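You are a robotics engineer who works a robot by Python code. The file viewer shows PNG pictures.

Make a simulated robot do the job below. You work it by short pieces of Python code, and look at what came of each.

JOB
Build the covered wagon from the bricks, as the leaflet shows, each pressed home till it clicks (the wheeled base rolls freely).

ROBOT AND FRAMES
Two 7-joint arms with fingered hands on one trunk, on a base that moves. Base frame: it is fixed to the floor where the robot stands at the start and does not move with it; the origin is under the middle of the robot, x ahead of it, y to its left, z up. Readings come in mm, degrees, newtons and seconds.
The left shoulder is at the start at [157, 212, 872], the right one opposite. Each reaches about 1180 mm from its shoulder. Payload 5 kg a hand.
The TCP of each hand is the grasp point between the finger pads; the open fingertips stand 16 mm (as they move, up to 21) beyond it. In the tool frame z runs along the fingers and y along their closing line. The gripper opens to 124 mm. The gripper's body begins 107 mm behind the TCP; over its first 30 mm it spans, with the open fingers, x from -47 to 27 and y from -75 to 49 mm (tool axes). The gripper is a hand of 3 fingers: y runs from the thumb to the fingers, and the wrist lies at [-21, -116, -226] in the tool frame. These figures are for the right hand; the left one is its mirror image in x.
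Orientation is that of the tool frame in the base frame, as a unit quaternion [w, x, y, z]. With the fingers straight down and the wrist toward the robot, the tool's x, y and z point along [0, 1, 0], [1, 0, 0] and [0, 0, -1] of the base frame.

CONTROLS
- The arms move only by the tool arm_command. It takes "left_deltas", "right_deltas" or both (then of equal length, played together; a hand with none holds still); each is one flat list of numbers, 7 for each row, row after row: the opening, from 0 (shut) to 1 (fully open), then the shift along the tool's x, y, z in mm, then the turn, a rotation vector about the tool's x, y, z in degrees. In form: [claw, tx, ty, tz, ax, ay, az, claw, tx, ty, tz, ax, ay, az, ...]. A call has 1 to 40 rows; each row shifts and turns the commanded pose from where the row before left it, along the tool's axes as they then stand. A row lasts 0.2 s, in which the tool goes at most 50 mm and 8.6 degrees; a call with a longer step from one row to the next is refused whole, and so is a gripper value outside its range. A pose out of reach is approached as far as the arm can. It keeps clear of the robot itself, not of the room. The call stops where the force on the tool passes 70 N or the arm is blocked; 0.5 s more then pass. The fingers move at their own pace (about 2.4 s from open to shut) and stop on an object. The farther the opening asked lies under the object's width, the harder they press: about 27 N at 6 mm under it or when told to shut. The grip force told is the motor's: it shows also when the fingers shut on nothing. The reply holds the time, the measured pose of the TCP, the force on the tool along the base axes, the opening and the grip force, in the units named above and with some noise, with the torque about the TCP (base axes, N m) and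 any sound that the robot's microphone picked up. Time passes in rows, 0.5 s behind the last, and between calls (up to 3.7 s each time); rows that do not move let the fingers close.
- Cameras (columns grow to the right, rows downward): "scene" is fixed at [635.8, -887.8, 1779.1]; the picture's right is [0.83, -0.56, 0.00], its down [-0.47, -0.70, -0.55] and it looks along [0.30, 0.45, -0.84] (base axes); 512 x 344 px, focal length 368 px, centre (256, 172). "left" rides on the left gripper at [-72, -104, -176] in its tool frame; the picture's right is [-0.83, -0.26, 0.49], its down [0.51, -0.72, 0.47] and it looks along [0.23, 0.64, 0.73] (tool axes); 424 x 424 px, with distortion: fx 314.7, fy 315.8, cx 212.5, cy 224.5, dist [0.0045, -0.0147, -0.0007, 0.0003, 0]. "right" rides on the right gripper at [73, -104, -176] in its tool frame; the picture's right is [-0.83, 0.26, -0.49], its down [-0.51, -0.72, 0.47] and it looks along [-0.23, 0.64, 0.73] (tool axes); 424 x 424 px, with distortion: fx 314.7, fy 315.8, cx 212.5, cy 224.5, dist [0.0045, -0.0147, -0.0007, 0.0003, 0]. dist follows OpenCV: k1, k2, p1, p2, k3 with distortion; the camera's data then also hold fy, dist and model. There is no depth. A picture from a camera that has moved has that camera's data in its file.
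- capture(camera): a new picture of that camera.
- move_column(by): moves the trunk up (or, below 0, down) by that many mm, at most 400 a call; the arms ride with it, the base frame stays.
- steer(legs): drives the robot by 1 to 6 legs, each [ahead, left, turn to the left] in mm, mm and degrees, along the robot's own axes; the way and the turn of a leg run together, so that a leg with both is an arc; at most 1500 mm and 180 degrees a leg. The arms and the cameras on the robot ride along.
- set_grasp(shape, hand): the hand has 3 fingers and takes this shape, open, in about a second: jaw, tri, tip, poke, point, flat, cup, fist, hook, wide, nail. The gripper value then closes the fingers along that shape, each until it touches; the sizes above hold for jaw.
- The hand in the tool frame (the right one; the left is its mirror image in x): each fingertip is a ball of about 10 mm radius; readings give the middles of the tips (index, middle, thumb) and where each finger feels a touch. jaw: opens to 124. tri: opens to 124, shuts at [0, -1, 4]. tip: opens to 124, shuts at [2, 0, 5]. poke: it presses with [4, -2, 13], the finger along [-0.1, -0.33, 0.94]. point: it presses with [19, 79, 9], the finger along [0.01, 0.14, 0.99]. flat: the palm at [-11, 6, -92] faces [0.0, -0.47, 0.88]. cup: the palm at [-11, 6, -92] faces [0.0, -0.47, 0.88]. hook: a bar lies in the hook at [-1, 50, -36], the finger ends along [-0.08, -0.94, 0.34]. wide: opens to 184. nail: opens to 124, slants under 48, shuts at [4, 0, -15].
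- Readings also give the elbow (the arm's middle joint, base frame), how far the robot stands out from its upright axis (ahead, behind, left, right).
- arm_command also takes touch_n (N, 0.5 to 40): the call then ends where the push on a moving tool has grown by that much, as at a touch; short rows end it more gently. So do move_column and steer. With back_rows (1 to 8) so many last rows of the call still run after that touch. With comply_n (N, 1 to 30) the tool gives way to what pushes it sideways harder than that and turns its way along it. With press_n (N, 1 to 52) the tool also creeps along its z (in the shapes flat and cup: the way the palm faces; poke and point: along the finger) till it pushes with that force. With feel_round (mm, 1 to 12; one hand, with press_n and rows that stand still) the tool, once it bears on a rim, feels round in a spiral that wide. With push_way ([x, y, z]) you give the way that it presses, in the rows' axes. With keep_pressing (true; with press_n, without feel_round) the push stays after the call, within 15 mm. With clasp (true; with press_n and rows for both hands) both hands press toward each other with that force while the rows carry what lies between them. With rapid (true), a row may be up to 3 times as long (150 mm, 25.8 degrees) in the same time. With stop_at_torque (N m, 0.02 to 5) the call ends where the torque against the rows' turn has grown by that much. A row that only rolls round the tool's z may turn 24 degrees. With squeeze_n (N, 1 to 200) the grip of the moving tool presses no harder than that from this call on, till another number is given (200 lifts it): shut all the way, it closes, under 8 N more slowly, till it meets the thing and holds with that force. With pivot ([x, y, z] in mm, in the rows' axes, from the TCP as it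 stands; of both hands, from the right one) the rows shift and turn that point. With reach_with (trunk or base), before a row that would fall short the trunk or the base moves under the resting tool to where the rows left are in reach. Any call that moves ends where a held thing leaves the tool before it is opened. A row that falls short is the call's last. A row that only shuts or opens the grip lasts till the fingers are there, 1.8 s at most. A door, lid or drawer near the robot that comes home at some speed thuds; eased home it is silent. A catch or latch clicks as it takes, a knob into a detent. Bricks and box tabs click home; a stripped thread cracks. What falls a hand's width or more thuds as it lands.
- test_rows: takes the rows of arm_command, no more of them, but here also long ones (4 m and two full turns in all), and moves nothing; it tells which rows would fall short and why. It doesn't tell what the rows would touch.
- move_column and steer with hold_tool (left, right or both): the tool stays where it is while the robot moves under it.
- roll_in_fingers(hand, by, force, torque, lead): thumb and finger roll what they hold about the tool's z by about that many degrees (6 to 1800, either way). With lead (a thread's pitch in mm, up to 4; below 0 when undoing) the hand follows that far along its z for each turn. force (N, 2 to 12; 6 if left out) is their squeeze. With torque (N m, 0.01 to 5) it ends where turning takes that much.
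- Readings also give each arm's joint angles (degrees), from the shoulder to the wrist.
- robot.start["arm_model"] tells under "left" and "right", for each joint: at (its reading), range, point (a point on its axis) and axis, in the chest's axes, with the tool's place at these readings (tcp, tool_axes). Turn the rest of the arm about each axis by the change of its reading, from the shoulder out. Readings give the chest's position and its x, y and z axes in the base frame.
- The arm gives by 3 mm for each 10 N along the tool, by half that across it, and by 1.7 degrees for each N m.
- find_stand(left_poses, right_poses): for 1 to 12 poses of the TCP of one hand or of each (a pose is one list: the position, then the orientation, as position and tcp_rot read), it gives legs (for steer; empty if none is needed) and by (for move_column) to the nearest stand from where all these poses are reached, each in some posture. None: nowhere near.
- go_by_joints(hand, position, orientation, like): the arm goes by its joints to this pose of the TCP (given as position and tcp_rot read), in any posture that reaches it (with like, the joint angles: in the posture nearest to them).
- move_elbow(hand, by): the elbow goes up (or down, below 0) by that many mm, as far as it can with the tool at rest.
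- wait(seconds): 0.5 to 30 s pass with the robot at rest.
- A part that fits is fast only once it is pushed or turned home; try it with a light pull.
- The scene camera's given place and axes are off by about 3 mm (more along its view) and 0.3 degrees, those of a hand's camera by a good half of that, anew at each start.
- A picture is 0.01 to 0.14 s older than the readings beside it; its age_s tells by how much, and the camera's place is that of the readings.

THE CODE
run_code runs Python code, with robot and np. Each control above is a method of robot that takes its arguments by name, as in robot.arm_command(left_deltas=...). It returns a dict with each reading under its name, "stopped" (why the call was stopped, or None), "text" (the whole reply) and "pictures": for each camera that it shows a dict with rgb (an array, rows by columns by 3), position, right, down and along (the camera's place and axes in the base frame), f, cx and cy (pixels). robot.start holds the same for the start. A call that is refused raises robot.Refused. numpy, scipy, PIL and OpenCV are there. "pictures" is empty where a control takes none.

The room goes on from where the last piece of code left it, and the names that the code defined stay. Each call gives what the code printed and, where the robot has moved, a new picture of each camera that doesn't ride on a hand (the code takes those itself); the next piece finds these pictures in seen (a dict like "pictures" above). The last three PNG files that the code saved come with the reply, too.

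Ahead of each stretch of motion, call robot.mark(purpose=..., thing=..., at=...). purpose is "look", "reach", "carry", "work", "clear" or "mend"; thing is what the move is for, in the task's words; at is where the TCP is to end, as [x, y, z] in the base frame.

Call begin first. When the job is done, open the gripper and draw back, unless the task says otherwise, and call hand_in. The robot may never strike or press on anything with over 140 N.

Request:
begin()

```text
The code runs in /workdir/runs/start0.
clock: 0.0
left_position: [828.4, 103.9, 1070.7]
left_tcp_rot: [-0.001, 0.707, 0.707, -0.001]
left_contact_force: [-0.1, 0.7, 0.2]
left_ft_torque: [0.02, 0.01, 0.02]
left_grip_width: 123.4
left_finger_force: 0.0
left_shape: jaw
left_fingertips: [[-8.8, 70.9, 4.4], [16.6, 71.1, 5.2], [0.3, -72.4, 2.2]]
left_joint angles: [147.8, 27.3, -49.9, 89.5, 64.6, -115.2, 48.3]
left_elbow: [582.3, 406.5, 980.3]
right_position: [567.1, -481.9, 1064.0]
right_tcp_rot: [0.001, 0.707, 0.707, 0.001]
right_contact_force: [-0.6, 0.3, 0.3]
right_ft_torque: [-0.01, -0.02, -0.02]
right_grip_width: 123.8
right_finger_force: 0.1
right_shape: jaw
right_fingertips: [[8.6, 71.0, 4.2], [-15.8, 71.5, 4.9], [1.1, -71.7, 2.6]]
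right_joint angles: [75.8, 120.0, 5.5, 109.9, 117.3, -77.5, 20.4]
right_elbow: [67.1, -627.0, 1101.5]
trunk travel left (down, up): [-75.0, 488.0]
robot x, y, heading: [0.7, -2.7, -0.0]
stands out: [924.0, 303.0, 503.0, 717.0]
chest position: [143.1, 0.8, 886.4]
chest axes: [[0.689, 0.0, -0.7247], [0.0, 1.0, 0.0], [0.7247, 0.0, 0.689]]
at 0 s; pictures: scene
```

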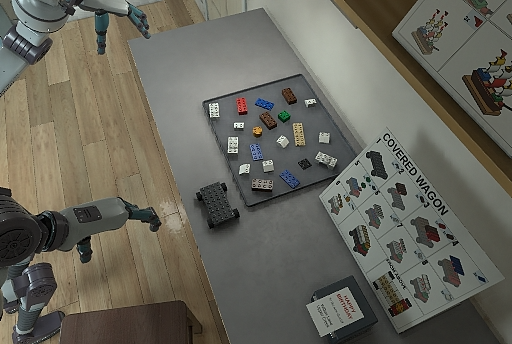

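```python
from PIL import Image
import json
print(robot.start.keys())
print({k:v for k,v in robot.start.items() if k not in('pictures','text')})
P={}
for c in ['scene','left','right']:
    r=robot.capture(camera=c)
    p=r['pictures'][c]; P[c]=p
    print(c,{k:v for k,v in p.items() if k!='rgb'})
    im=Image.fromarray(p['rgb']); im=im.resize((im.width*(3 if c=='scene' else 2),im.height*(3 if c=='scene' else 2)),Image.LANCZOS); im.save(f'{c}.png')
```

```text
dict_keys(['stopped', 'text', 'clock', 'left_position', 'left_tcp_rot', 'left_contact_force', 'left_ft_torque', 'left_grip_width', 'left_finger_force', 'left_shape', 'left_fingertips', 'left_joint angles', 'left_elbow', 'right_position', 'right_tcp_rot', 'right_contact_force', 'right_ft_torque', 'right_grip_width', 'right_finger_force', 'right_shape', 'right_fingertips', 'right_joint angles', 'right_elbow', 'trunk travel left (down, up)', 'robot x, y, heading', 'stands out', 'chest position', 'chest axes', 'pictures', 'arm_model'])
{'stopped': None, 'clock': 0.0, 'left_position': [828.4, 103.9, 1070.7], 'left_tcp_rot': [-0.001, 0.707, 0.707, -0.001], 'left_contact_force': [-0.1, 0.7, 0.2], 'left_ft_torque': [0.02, 0.01, 0.02], 'left_grip_width': 123.4, 'left_finger_force': 0.0, 'left_shape': 'jaw', 'left_fingertips': [[-8.8, 70.9, 4.4], [16.6, 71.1, 5.2], [0.3, -72.4, 2.2]], 'left_joint angles': [147.8, 27.3, -49.9, 89.5, 64.6, -115.2, 48.3], 'left_elbow': [582.3, 406.5, 980.3], 'right_position': [567.1, -481.9, 1064.0], 'right_tcp_rot': [0.001, 0.707, 0.707, 0.001], 'right_contact_force': [-0.6, 0.3, 0.3], 'right_ft_torque': [-0.01, -0.02, -0.02], 'right_grip_width': 123.8, 'right_finger_force': 0.1, 'right_shape': 'jaw', 'right_fingertips': [[8.6, 71.0, 4.2], [-15.8, 71.5, 4.9], [1.1, -71.7, 2.6]], 'right_joint angles':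 [75.8, 120.0, 5.5, 109.9, 117.3, -77.5, 20.4], 'right_elbow': [67.1, -627.0, 1101.5], 'trunk travel left (down, up)': [-75.0, 488.0], 'robot x, y, heading': [0.7, -2.7, -0.0], 'stands out': [924.0, 303.0, 503.0, 717.0], 'chest position': [143.1, 0.8, 886.4], 'chest axes': [[0.689, 0.0, -0.7247], [0.0, 1.0, 0.0], [0.7247, 0.0, 0.689]], 'arm_model': {'left': {'at': [147.78, 27.25, -49.92, 89.5, 64.58, -115.17, 48.33], 'range': [[-66.0, 170.0], [-23.0, 147.0], [-147.0, 147.0], [2.0, 144.0], [-164.0, 164.0], [-115.0, 115.0], [-172.0, 172.0]], 'point': [[20.0, 127.9, 0.0], [20.0, 211.7, 0.0], [88.0, 277.4, 107.9], [233.9, 406.4, 382.8], [201.0, 327.5, 500.9], [94.8, 124.4, 695.0], [149.5, 124.4, 688.7]], 'axis': [[0.0, -1.0, 0.0], [-0.846, 0.0, 0.5331], [-0.4739, -0.4579, -0.7521], [0.8046, -0.5723, -0.1585], [0.3537, 0.6762, -0.6463], [-0.0855, -0.6646, -0.7423], [-0.9934, 0.0, 0.1144]], 'slides': [False, False, False, False, False, False, False], 'tcp': [338.0, 103.1, 623.4], 'tool_axes': [[0.0, 1.0, 0.0002], [0.6892, -0.0002, 0.7245], [0.7245, 0.0001, -0.6892]]}, 'right': {'at': [75.78, 119.97, 5.51, 109.89, 117.29, -77.5, 20.41], 'range': [[-66.0, 170.0], [-23.0, 147.0], [-147.0, 147.0], [2.0, 144.0], [-164.0, 164.0], [-115.0, 115.0], [-172.0, 172.0]], 'point': [[20.0, -128.0, 0.0], [20.0, -211.7, 0.0], [-49.5, -336.1, 17.6], [-205.8, -624.5, 94.1], [-175.1, -605.1, 235.3], [-79.4, -503.1, 501.0], [-24.7, -503.1, 494.8]], 'axis': [[0.0, -1.0, 0.0], [-0.2456, 0.0, -0.9694], [-0.4842, -0.8663, 0.1227], [-0.8595, 0.4972, 0.1187], [0.3187, 0.3398, 0.8848], [0.0389, -0.9374, 0.346], [0.9936, -0.0005, -0.1132]], 'slides': [False, False, False, False, False, False, False], 'tcp': [163.9, -481.8, 429.8], 'tool_axes': [[0.0006, 1.0, 0.0006], [0.6883, -0.0009, 0.7254], [0.7254, 0.0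, -0.6883]]}}}
scene {'position': array([ 635.8, -887.8, 1779.1]), 'right': array([ 0.8309, -0.5565,  0.    ]), 'down': array([-0.4657, -0.6954, -0.5473]), 'along': array([ 0.3046,  0.4547, -0.8369]), 'f': 367.8, 'cx': 256.0, 'cy': 172.0, 'age_s': 0.032}
left {'position': array([ 722.8,   30.7, 1247.1]), 'right': array([-0.2633, -0.8293, -0.4929]), 'down': array([-0.7212,  0.5086, -0.4704]), 'along': array([ 0.6408,  0.2316, -0.7319]), 'f': 314.7, 'cx': 212.5, 'cy': 224.5, 'fy': 315.8, 'dist': array([ 0.0045, -0.0147, -0.0007,  0.0003,  0.    ]), 'model': 'radial', 'age_s': 0.049}
right {'position': array([ 462.7, -408.7, 1238.3]), 'right': array([ 0.2605, -0.8315,  0.4907]), 'down': array([-0.7219, -0.5052, -0.4728]), 'along': array([ 0.641 , -0.2311, -0.7319]), 'f': 314.7, 'cx': 212.5, 'cy': 224.5, 'fy': 315.8, 'dist': array([ 0.0045, -0.0147, -0.0007,  0.0003,  0.    ]), 'model': 'radial', 'age_s': 0.019}
at 0 s; pictures: scene.png, left.png, right.png
```

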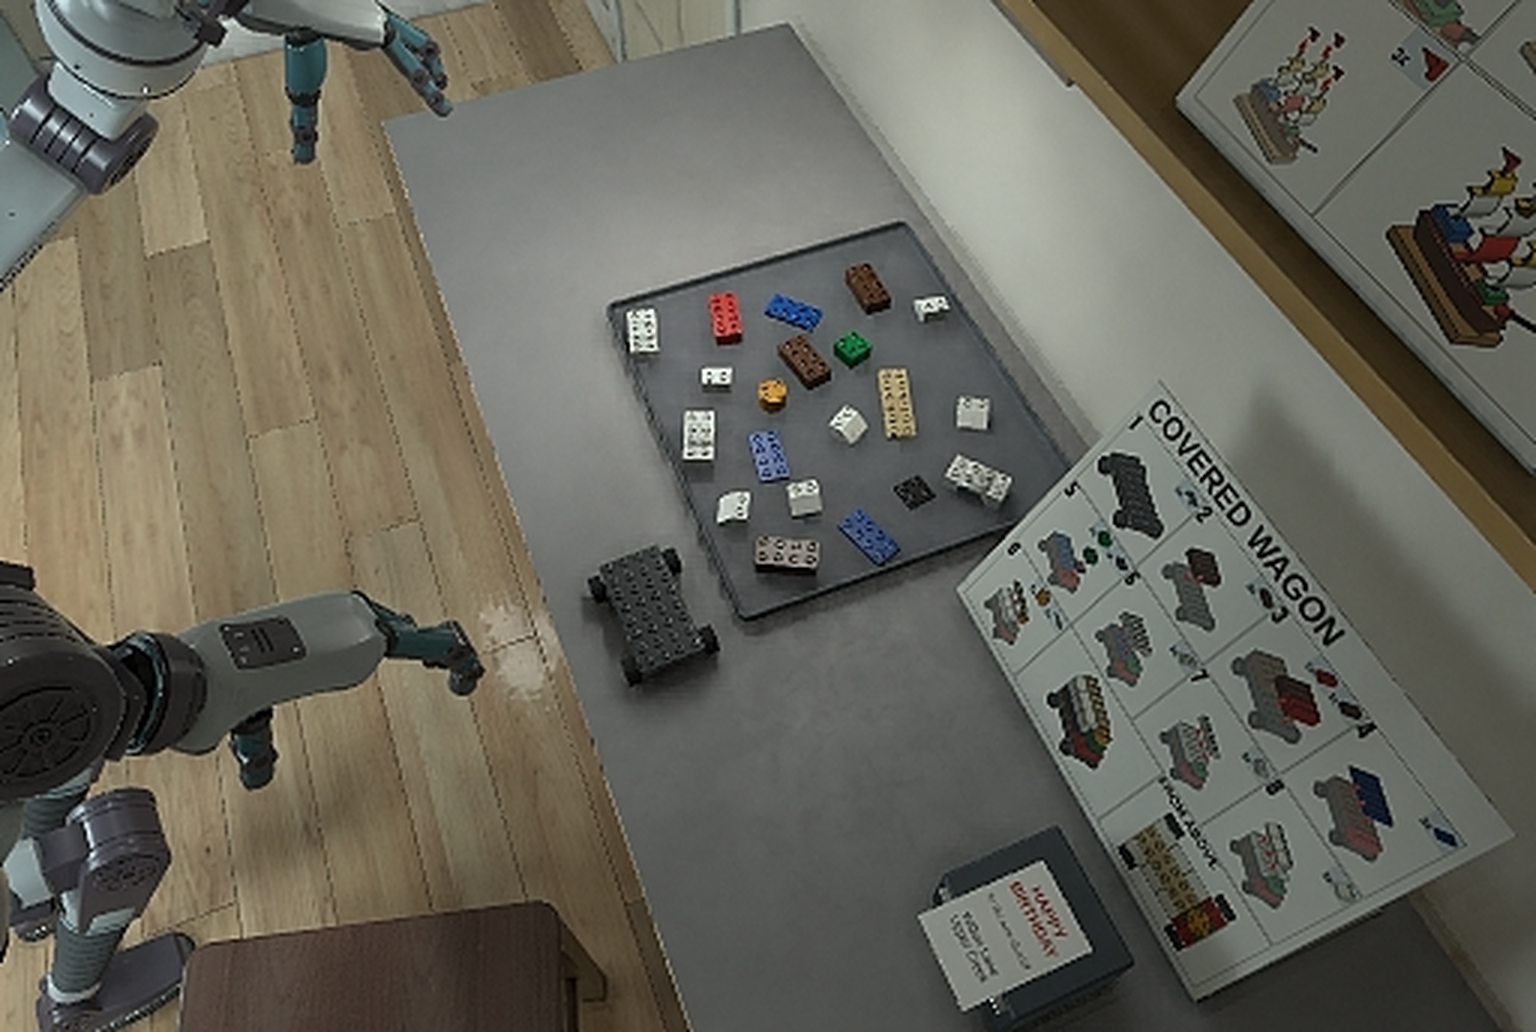

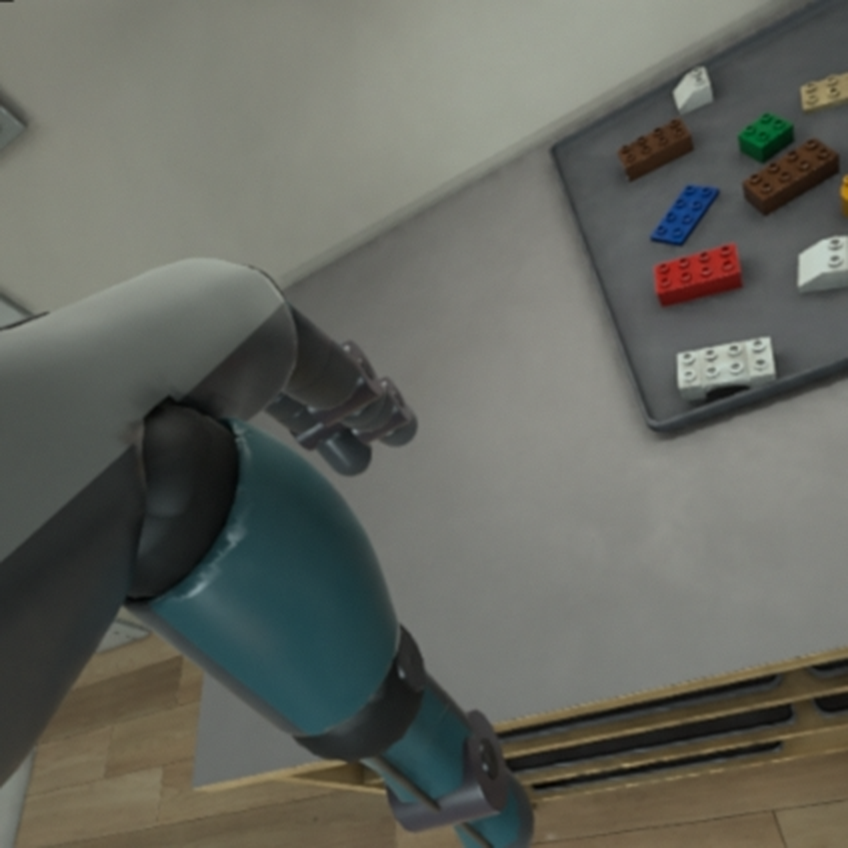

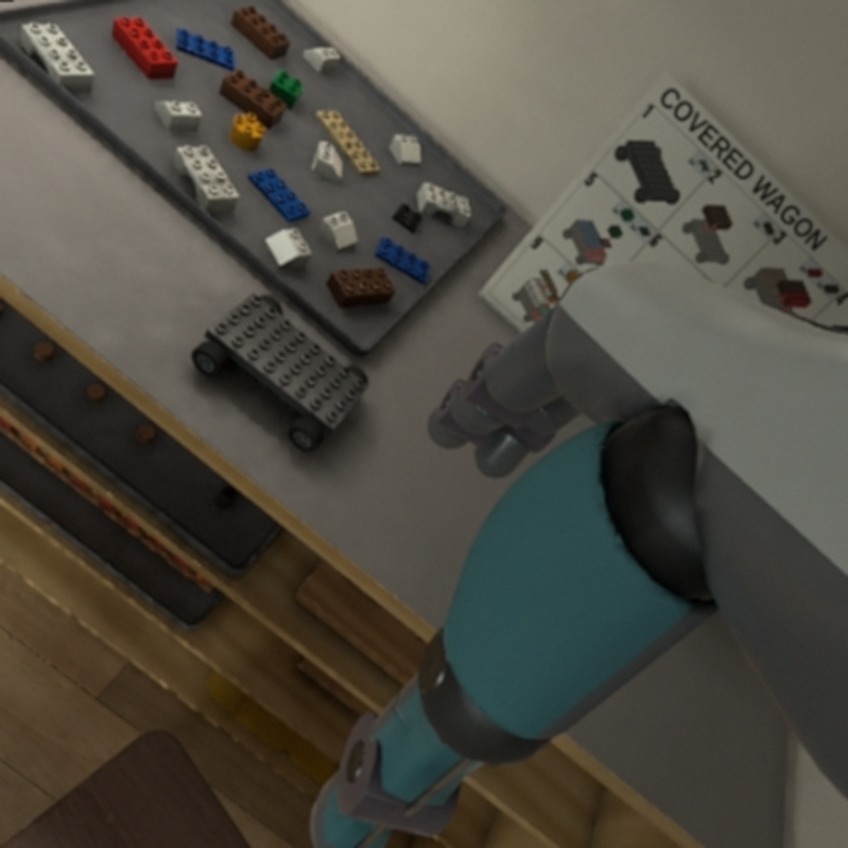

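```python
import cv2
from scipy.spatial.transform import Rotation as Rot
def avgcap(c,n=8):
    acc=None
    for i in range(n):
        p=robot.capture(camera=c)['pictures'][c]
        a=p['rgb'].astype(np.float32)
        acc=a if acc is None else acc+a
    q=dict(p); q['rgb']=acc/n
    return q
def ray(p,u,v):
    fx=p['f']; fy=p.get('fy',fx)
    if 'dist' in p:
        K=np.array([[fx,0,p['cx']],[0,fy,p['cy']],[0,0,1]])
        x,y=cv2.undistortPoints(np.array([[[u,v]]],float),K,np.array(p['dist']))[0,0]
    else:
        x,y=(u-p['cx'])/fx,(v-p['cy'])/fy
    d=x*np.array(p['right'])+y*np.array(p['down'])+np.array(p['along'])
    return d/np.linalg.norm(d)
def proj(p,X):
    X=np.asarray(X,float); d=X-np.array(p['position'])
    z=d@np.array(p['along']); x=d@np.array(p['right'])/z; y=d@np.array(p['down'])/z
    if 'dist' in p:
        k1,k2,p1,p2,k3=p['dist']; r2=x*x+y*y; s=1+k1*r2+k2*r2*r2+k3*r2**3
        x,y=x*s+2*p1*x*y+p2*(r2+2*x*x), y*s+p1*(r2+2*y*y)+2*p2*x*y
    return np.stack([p['cx']+p['f']*x,p['cy']+p.get('fy',p['f'])*y],-1)
def onz(p,u,v,z):
    d=ray(p,u,v); o=np.array(p['position']); return o+d*(z-o[2])/d[2]
def tri(obs):
    A=np.zeros((3,3));b=np.zeros(3)
    for p,u,v in obs:
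        d=ray(p,u,v);M=np.eye(3)-np.outer(d,d);A+=M;b+=M@np.array(p['position'])
    X=np.linalg.solve(A,b)
    return X,[np.round(proj(p,X)-[u,v],1) for p,u,v in obs]
def save(a,name):
    Image.fromarray(np.clip(a,0,255).astype(np.uint8)).save(name)
def crop(p,x0,y0,x1,y1,s,name=None,gain=1,gam=1):
    a=p['rgb'].astype(np.float32)[y0:y1,x0:x1]
    a=cv2.resize(a,None,fx=s,fy=s,interpolation=cv2.INTER_CUBIC)
    a=255*(np.clip(a*gain,0,255)/255)**gam
    if name: save(a,name)
    return a
S0=avgcap('scene',10); L0=avgcap('left',4); R0=avgcap('right',4)
crop(S0,310,120,512,344,6,'a.png',1.5)
crop(S0,185,65,365,235,7,'b.png',1.2,0.85)
print(tri([(S0,610/3-.33,303/3-.33),(L0,655/2,430/2)]))
print(tri([(S0,905/3-.33,223/3-.33),(L0,553/2,148/2)]))
print(tri([(S0,745/3-.33,618/3-.33),(R0,362/2,352/2)]))
print(tri([(S0,1160/3-.33,380/3-.33),(R0,667/2,74/2)]))
print(tri([(S0,957/3-.33,590/3-.33),(R0,480/2,293/2)]))
print(tri([(S0,725/3-.33,316/3-.33),(R0,143/2,42/2),(L0,698/2,266/2)]))
```

```text
(array([994.79961069, -10.10269672, 819.84875414]), [array([-0.3,  0.5]), array([-1. , -1.1])])
(array([1373.11221066,  -94.77040846,  821.07887427]), [array([ 0.1, -0.3]), array([0.3, 0.2])])
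(array([ 900.56728593, -449.92377309,  812.44067829]), [array([-0. ,  0.5]), array([-0.2, -0.8])])
(array([1242.04445075, -572.75930961, 1065.84337194]), [array([0.3, 1.5]), array([-0.2, -2. ])])
(array([1095.23202332, -541.40534801,  810.05421932]), [array([0. , 0.7]), array([-0.2, -0.9])])
(array([1096.77754862, -109.73844613,  828.29150401]), [array([ 0.4, -0.1]), array([ 0.9, -1.7]), array([1.1, 2.8])])
at 0 s; pictures: a.png, b.png
```

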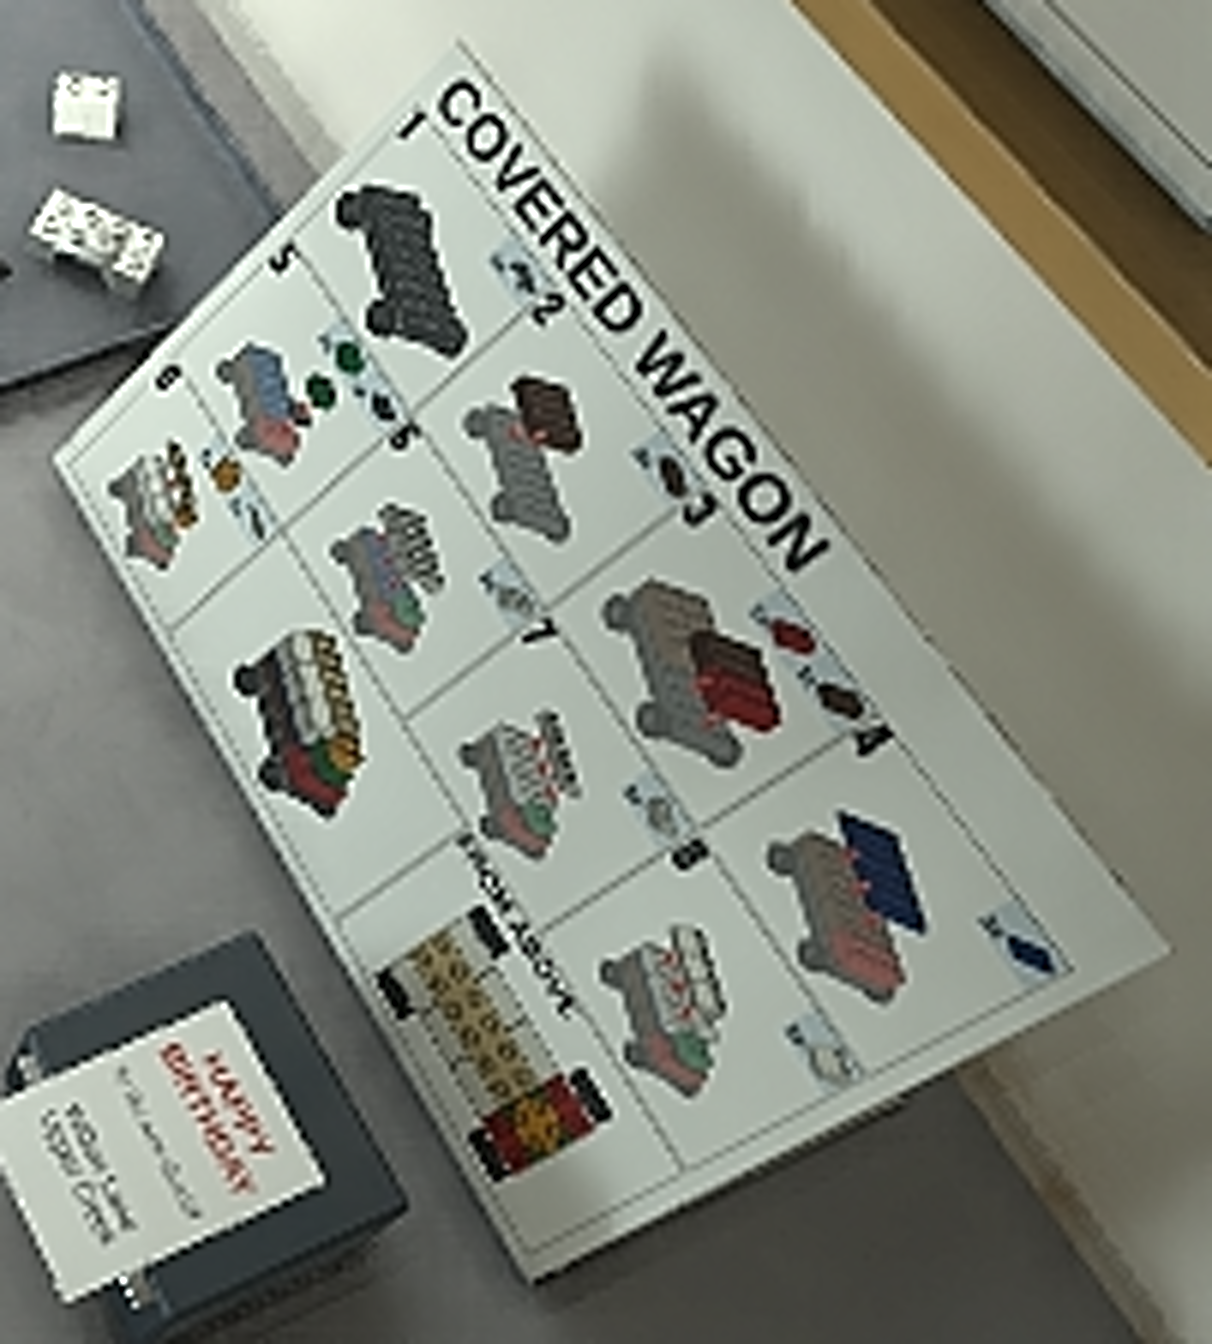

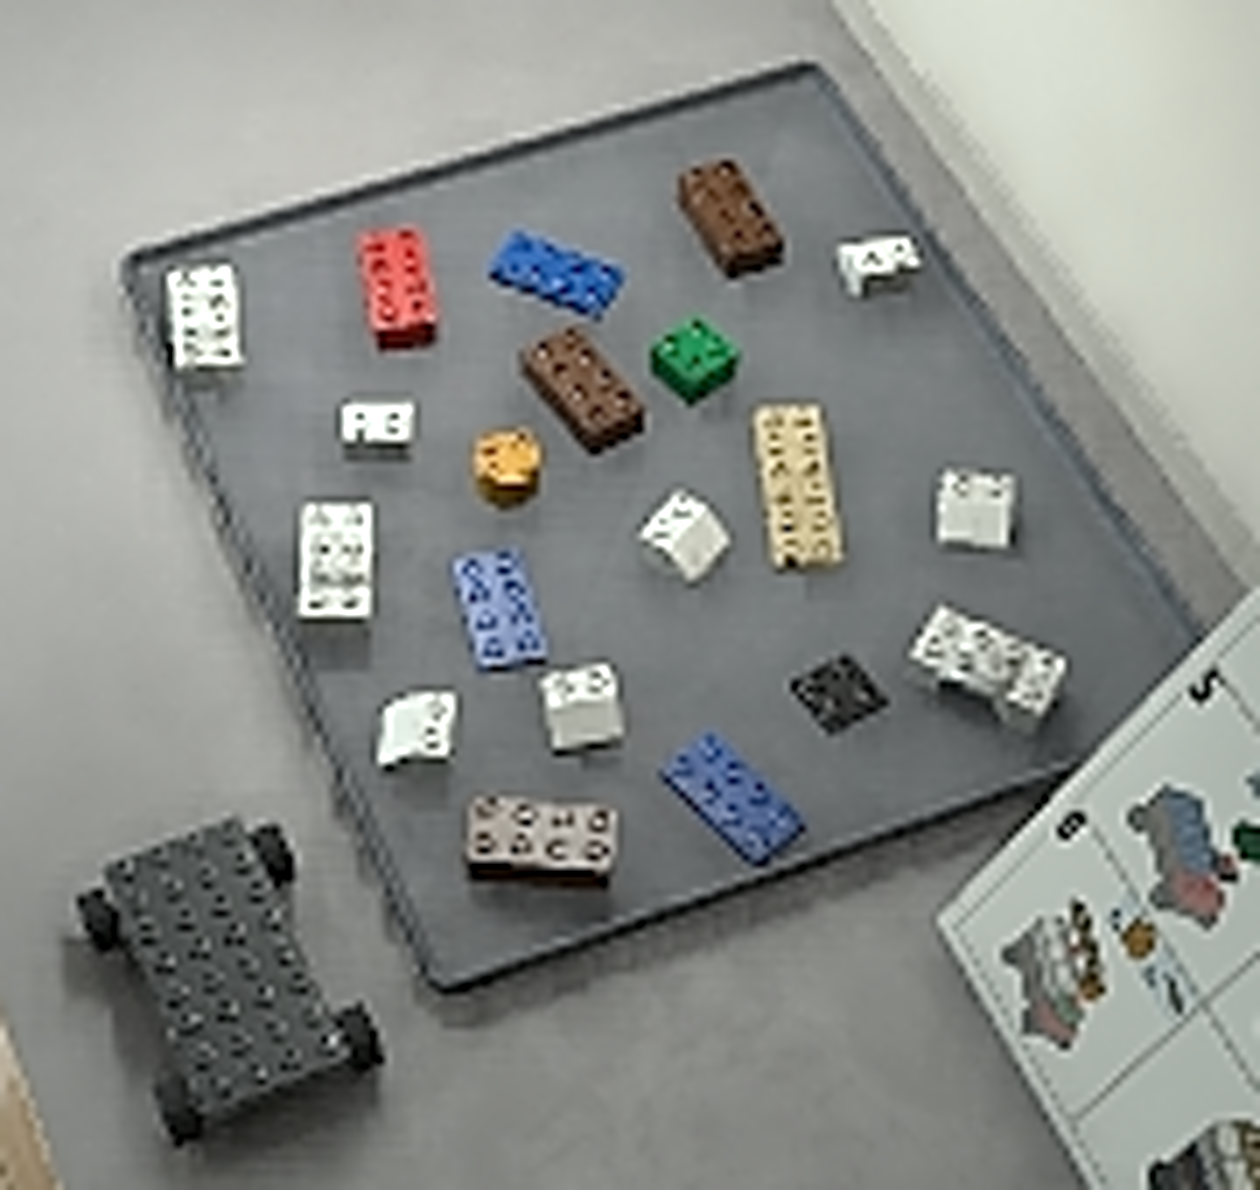

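```python
def c6(x,y): return [310+(x+.5)/6-.5,120+(y+.5)/6-.5]
src=np.float32([c6(458,38),c6(1172,950),c6(533,1283),c6(52,457)])
W,H=1600,1150
M=cv2.getPerspectiveTransform(src,np.float32([[0,0],[W,0],[W,H],[0,H]]))
save(cv2.warpPerspective(S0['rgb']*1.6,M,(W,H),flags=cv2.INTER_CUBIC),'a.png')
def topview(p,x0,x1,y0,y1,z,s,name=None,gain=1.2,grid=50,gam=1):
    # up = +x, left = +y
    xs=np.arange(x1,x0,-1/s); ys=np.arange(y1,y0,-1/s)
    X,Y=np.meshgrid(xs,ys,indexing='ij')
    uv=proj(p,np.stack([X,Y,np.full_like(X,z)],-1)).astype(np.float32)
    a=cv2.remap(p['rgb'].astype(np.float32),uv[...,0],uv[...,1],cv2.INTER_CUBIC)*gain
    a=255*(np.clip(a,0,255)/255)**gam
    a=np.ascontiguousarray(a.astype(np.uint8))
    if grid:
        for x in np.arange(np.ceil(x0/grid)*grid,x1,grid):
            r=int((x1-x)*s); cv2.line(a,(0,r),(12,r),(255,255,0),1); cv2.putText(a,str(int(x)),(14,r+4),0,0.45,(255,255,0),1)
            for y in np.arange(np.ceil(y0/grid)*grid,y1,grid):
                cv2.drawMarker(a,(int((y1-y)*s),r),(0,255,255),cv2.MARKER_CROSS,6,1)
        for y in np.arange(np.ceil(y0/grid)*grid,y1,grid):
            c=int((y1-y)*s); cv2.line(a,(c,0),(c,12),(255,255,0),1); cv2.putText(a,str(int(y)),(c-15,26),0,0.45,(255,255,0),1)
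    if name: save(a,name)
    return a
topview(S0,550,1550,-1150,450,808,0.9,'b.png',grid=100)
topview(S0,740,1420,-620,40,828,1.9,'c.png')
for q in src: print(onz(S0,*q,808))
```

```text
[1465.49200833 -451.42112358  808.        ]
[ 1351.37191049 -1007.10452605   808.        ]
[1016.22931104 -947.28198008  808.        ]
[1098.01144525 -536.42073829  808.        ]
at 0 s; pictures: a.png, b.png, c.png
```

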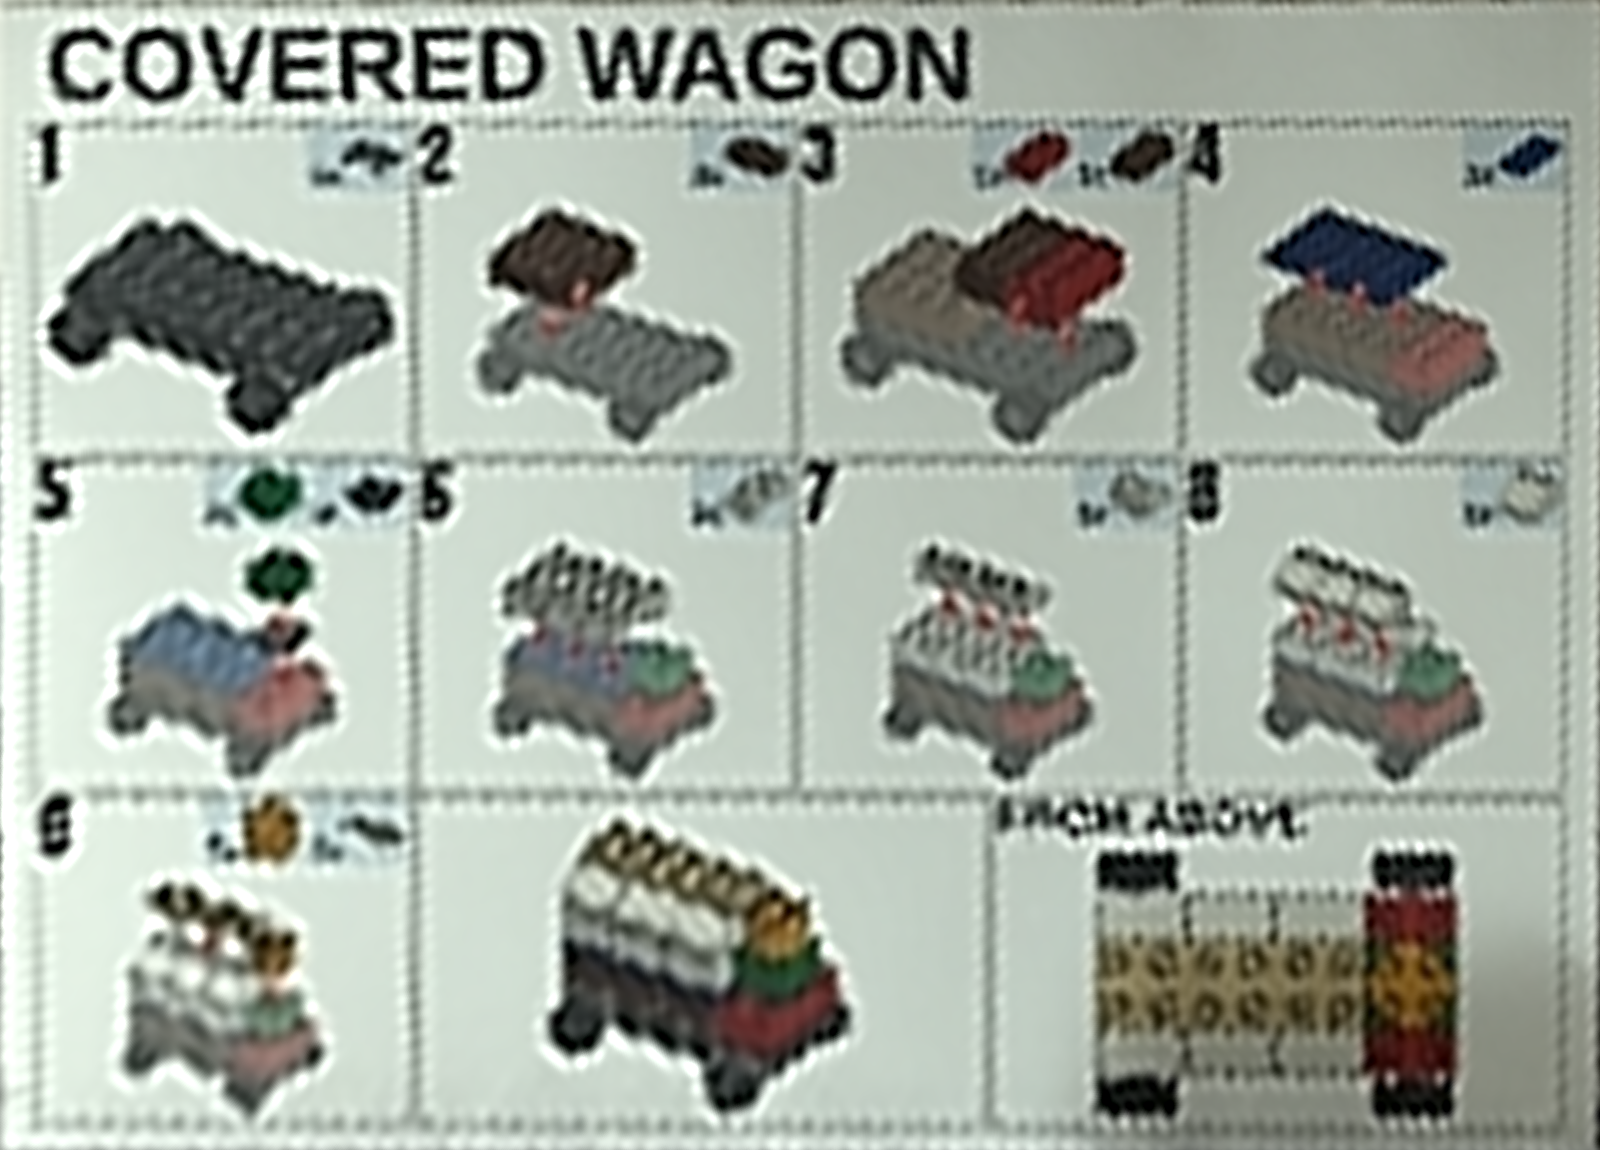

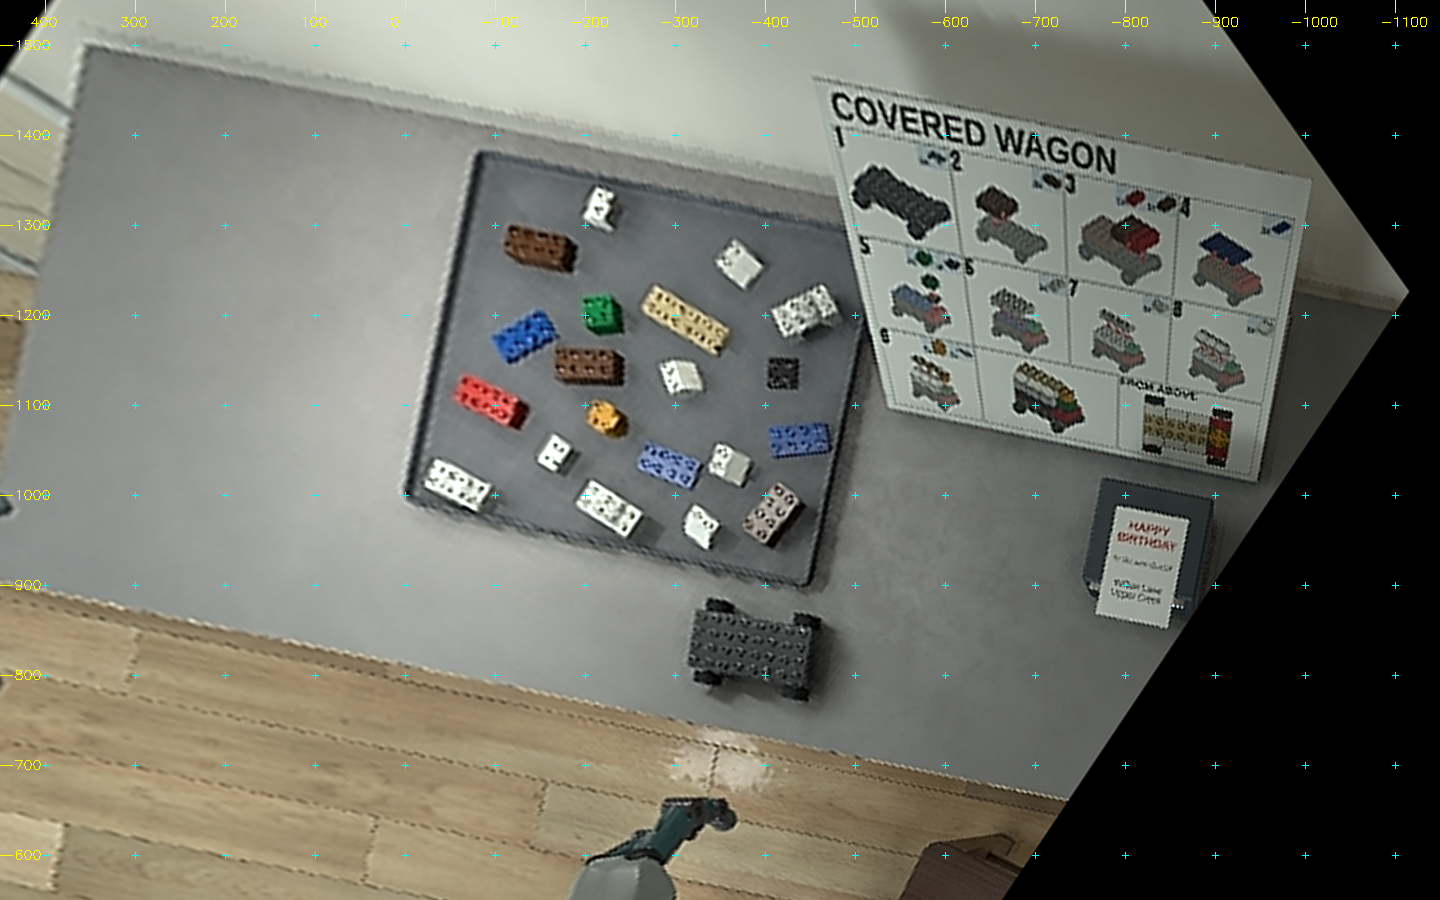

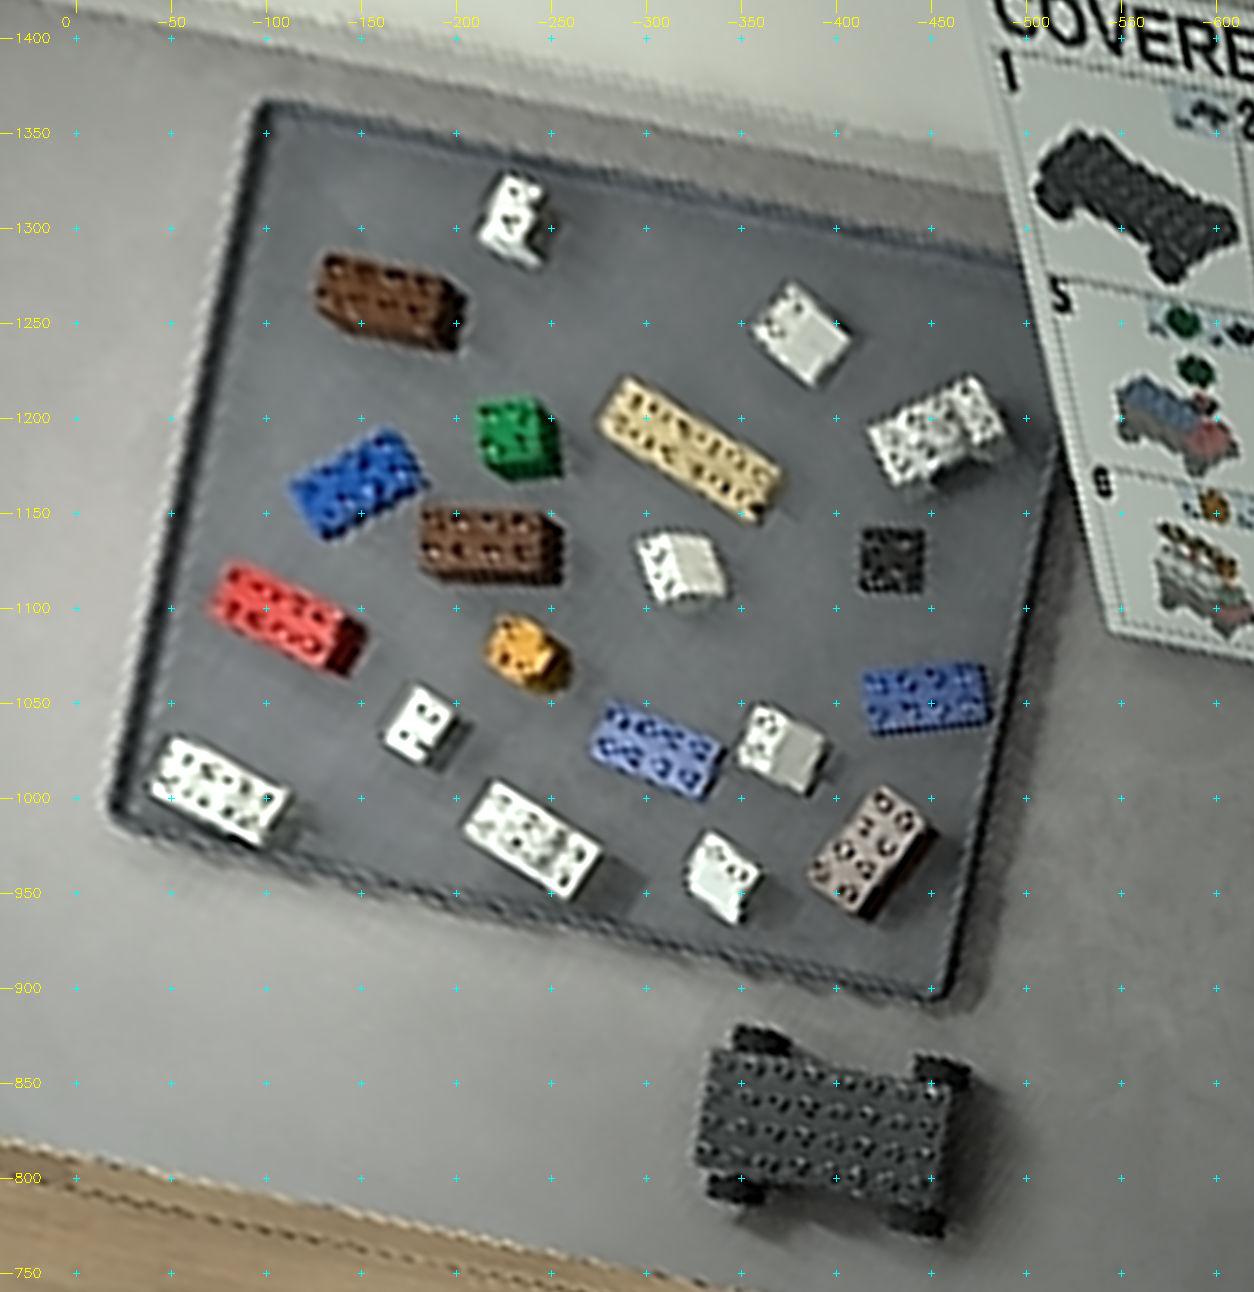

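```python
def Ryaw(psi):
    c,s=np.cos(np.radians(psi)),np.sin(np.radians(psi))
    return np.array([[-s,c,0],[c,s,0],[0,0,-1.]]).T
def quat(R):
    q=Rot.from_matrix(R).as_quat(); return [float(q[3]),float(q[0]),float(q[1]),float(q[2])]
def Rq(q): return Rot.from_quat([q[1],q[2],q[3],q[0]]).as_matrix()
def pose7(p,psi): return [float(v) for v in p]+quat(Ryaw(psi))
print('stool corner',tri([(S0,553/3-.33,903/3-.33),(R0,158/2,732/2)]))
for uv in [(188,945),(575,1030)]: print(onz(S0,uv[0]/3,uv[1]/3,450))
print('foot',[onz(S0,u/3,v/3,20).round() for u,v in [(190,945),(45,1020)]])
poses=[pose7([825,-360,850],82),pose7([825,-440,850],-8),pose7([825,-360,930],82),pose7([1265,-160,830],80),pose7([1305,-230,830],-20),pose7([1305,-230,830],70),pose7([1193,-452,830],-63),pose7([1005,-75,830],65),pose7([1170,-140,820],-62),pose7([1243,-383,830],-45),pose7([1057,-440,820],94),pose7([825,-400,930],-98)]
r=robot.find_stand(right_poses=poses); print(r['text'])
r=robot.find_stand(right_poses=poses[:-1]); print(r['text'])
crop(S0,0,150,230,344,6,'a.png',1.5,0.8)
crop(R0,80,130,200,240,9,'b.png',1.8,0.8)
crop(L0,300,20,424,220,6,'c.png',1.3,0.9)
import os; print(os.cpu_count())
import importlib
for m in ['numba','torch','skimage','matplotlib','trimesh','mujoco','jax']:
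    print(m, importlib.util.find_spec(m) is not None)
```

```text
stool corner (array([ 605.64019459, -477.95954017,  457.919137  ]), [array([-0.6,  1. ]), array([ 0.1, -1.8])])
[ 239.20037501 -284.01651425  450.        ]
[ 565.5935306  -610.13656465  450.        ]
foot [array([113., -90.,  20.]), array([-97., -76.,  20.])]
legs: [[450.0, 75.0, 0.0]]
by: 0.0
legs: [[450.0, 75.0, 0.0]]
by: 0.0
2
numba False
torch False
skimage False
matplotlib False
trimesh False
mujoco True
jax False
at 0 s; pictures: scene, a.png, b.png, c.png
```

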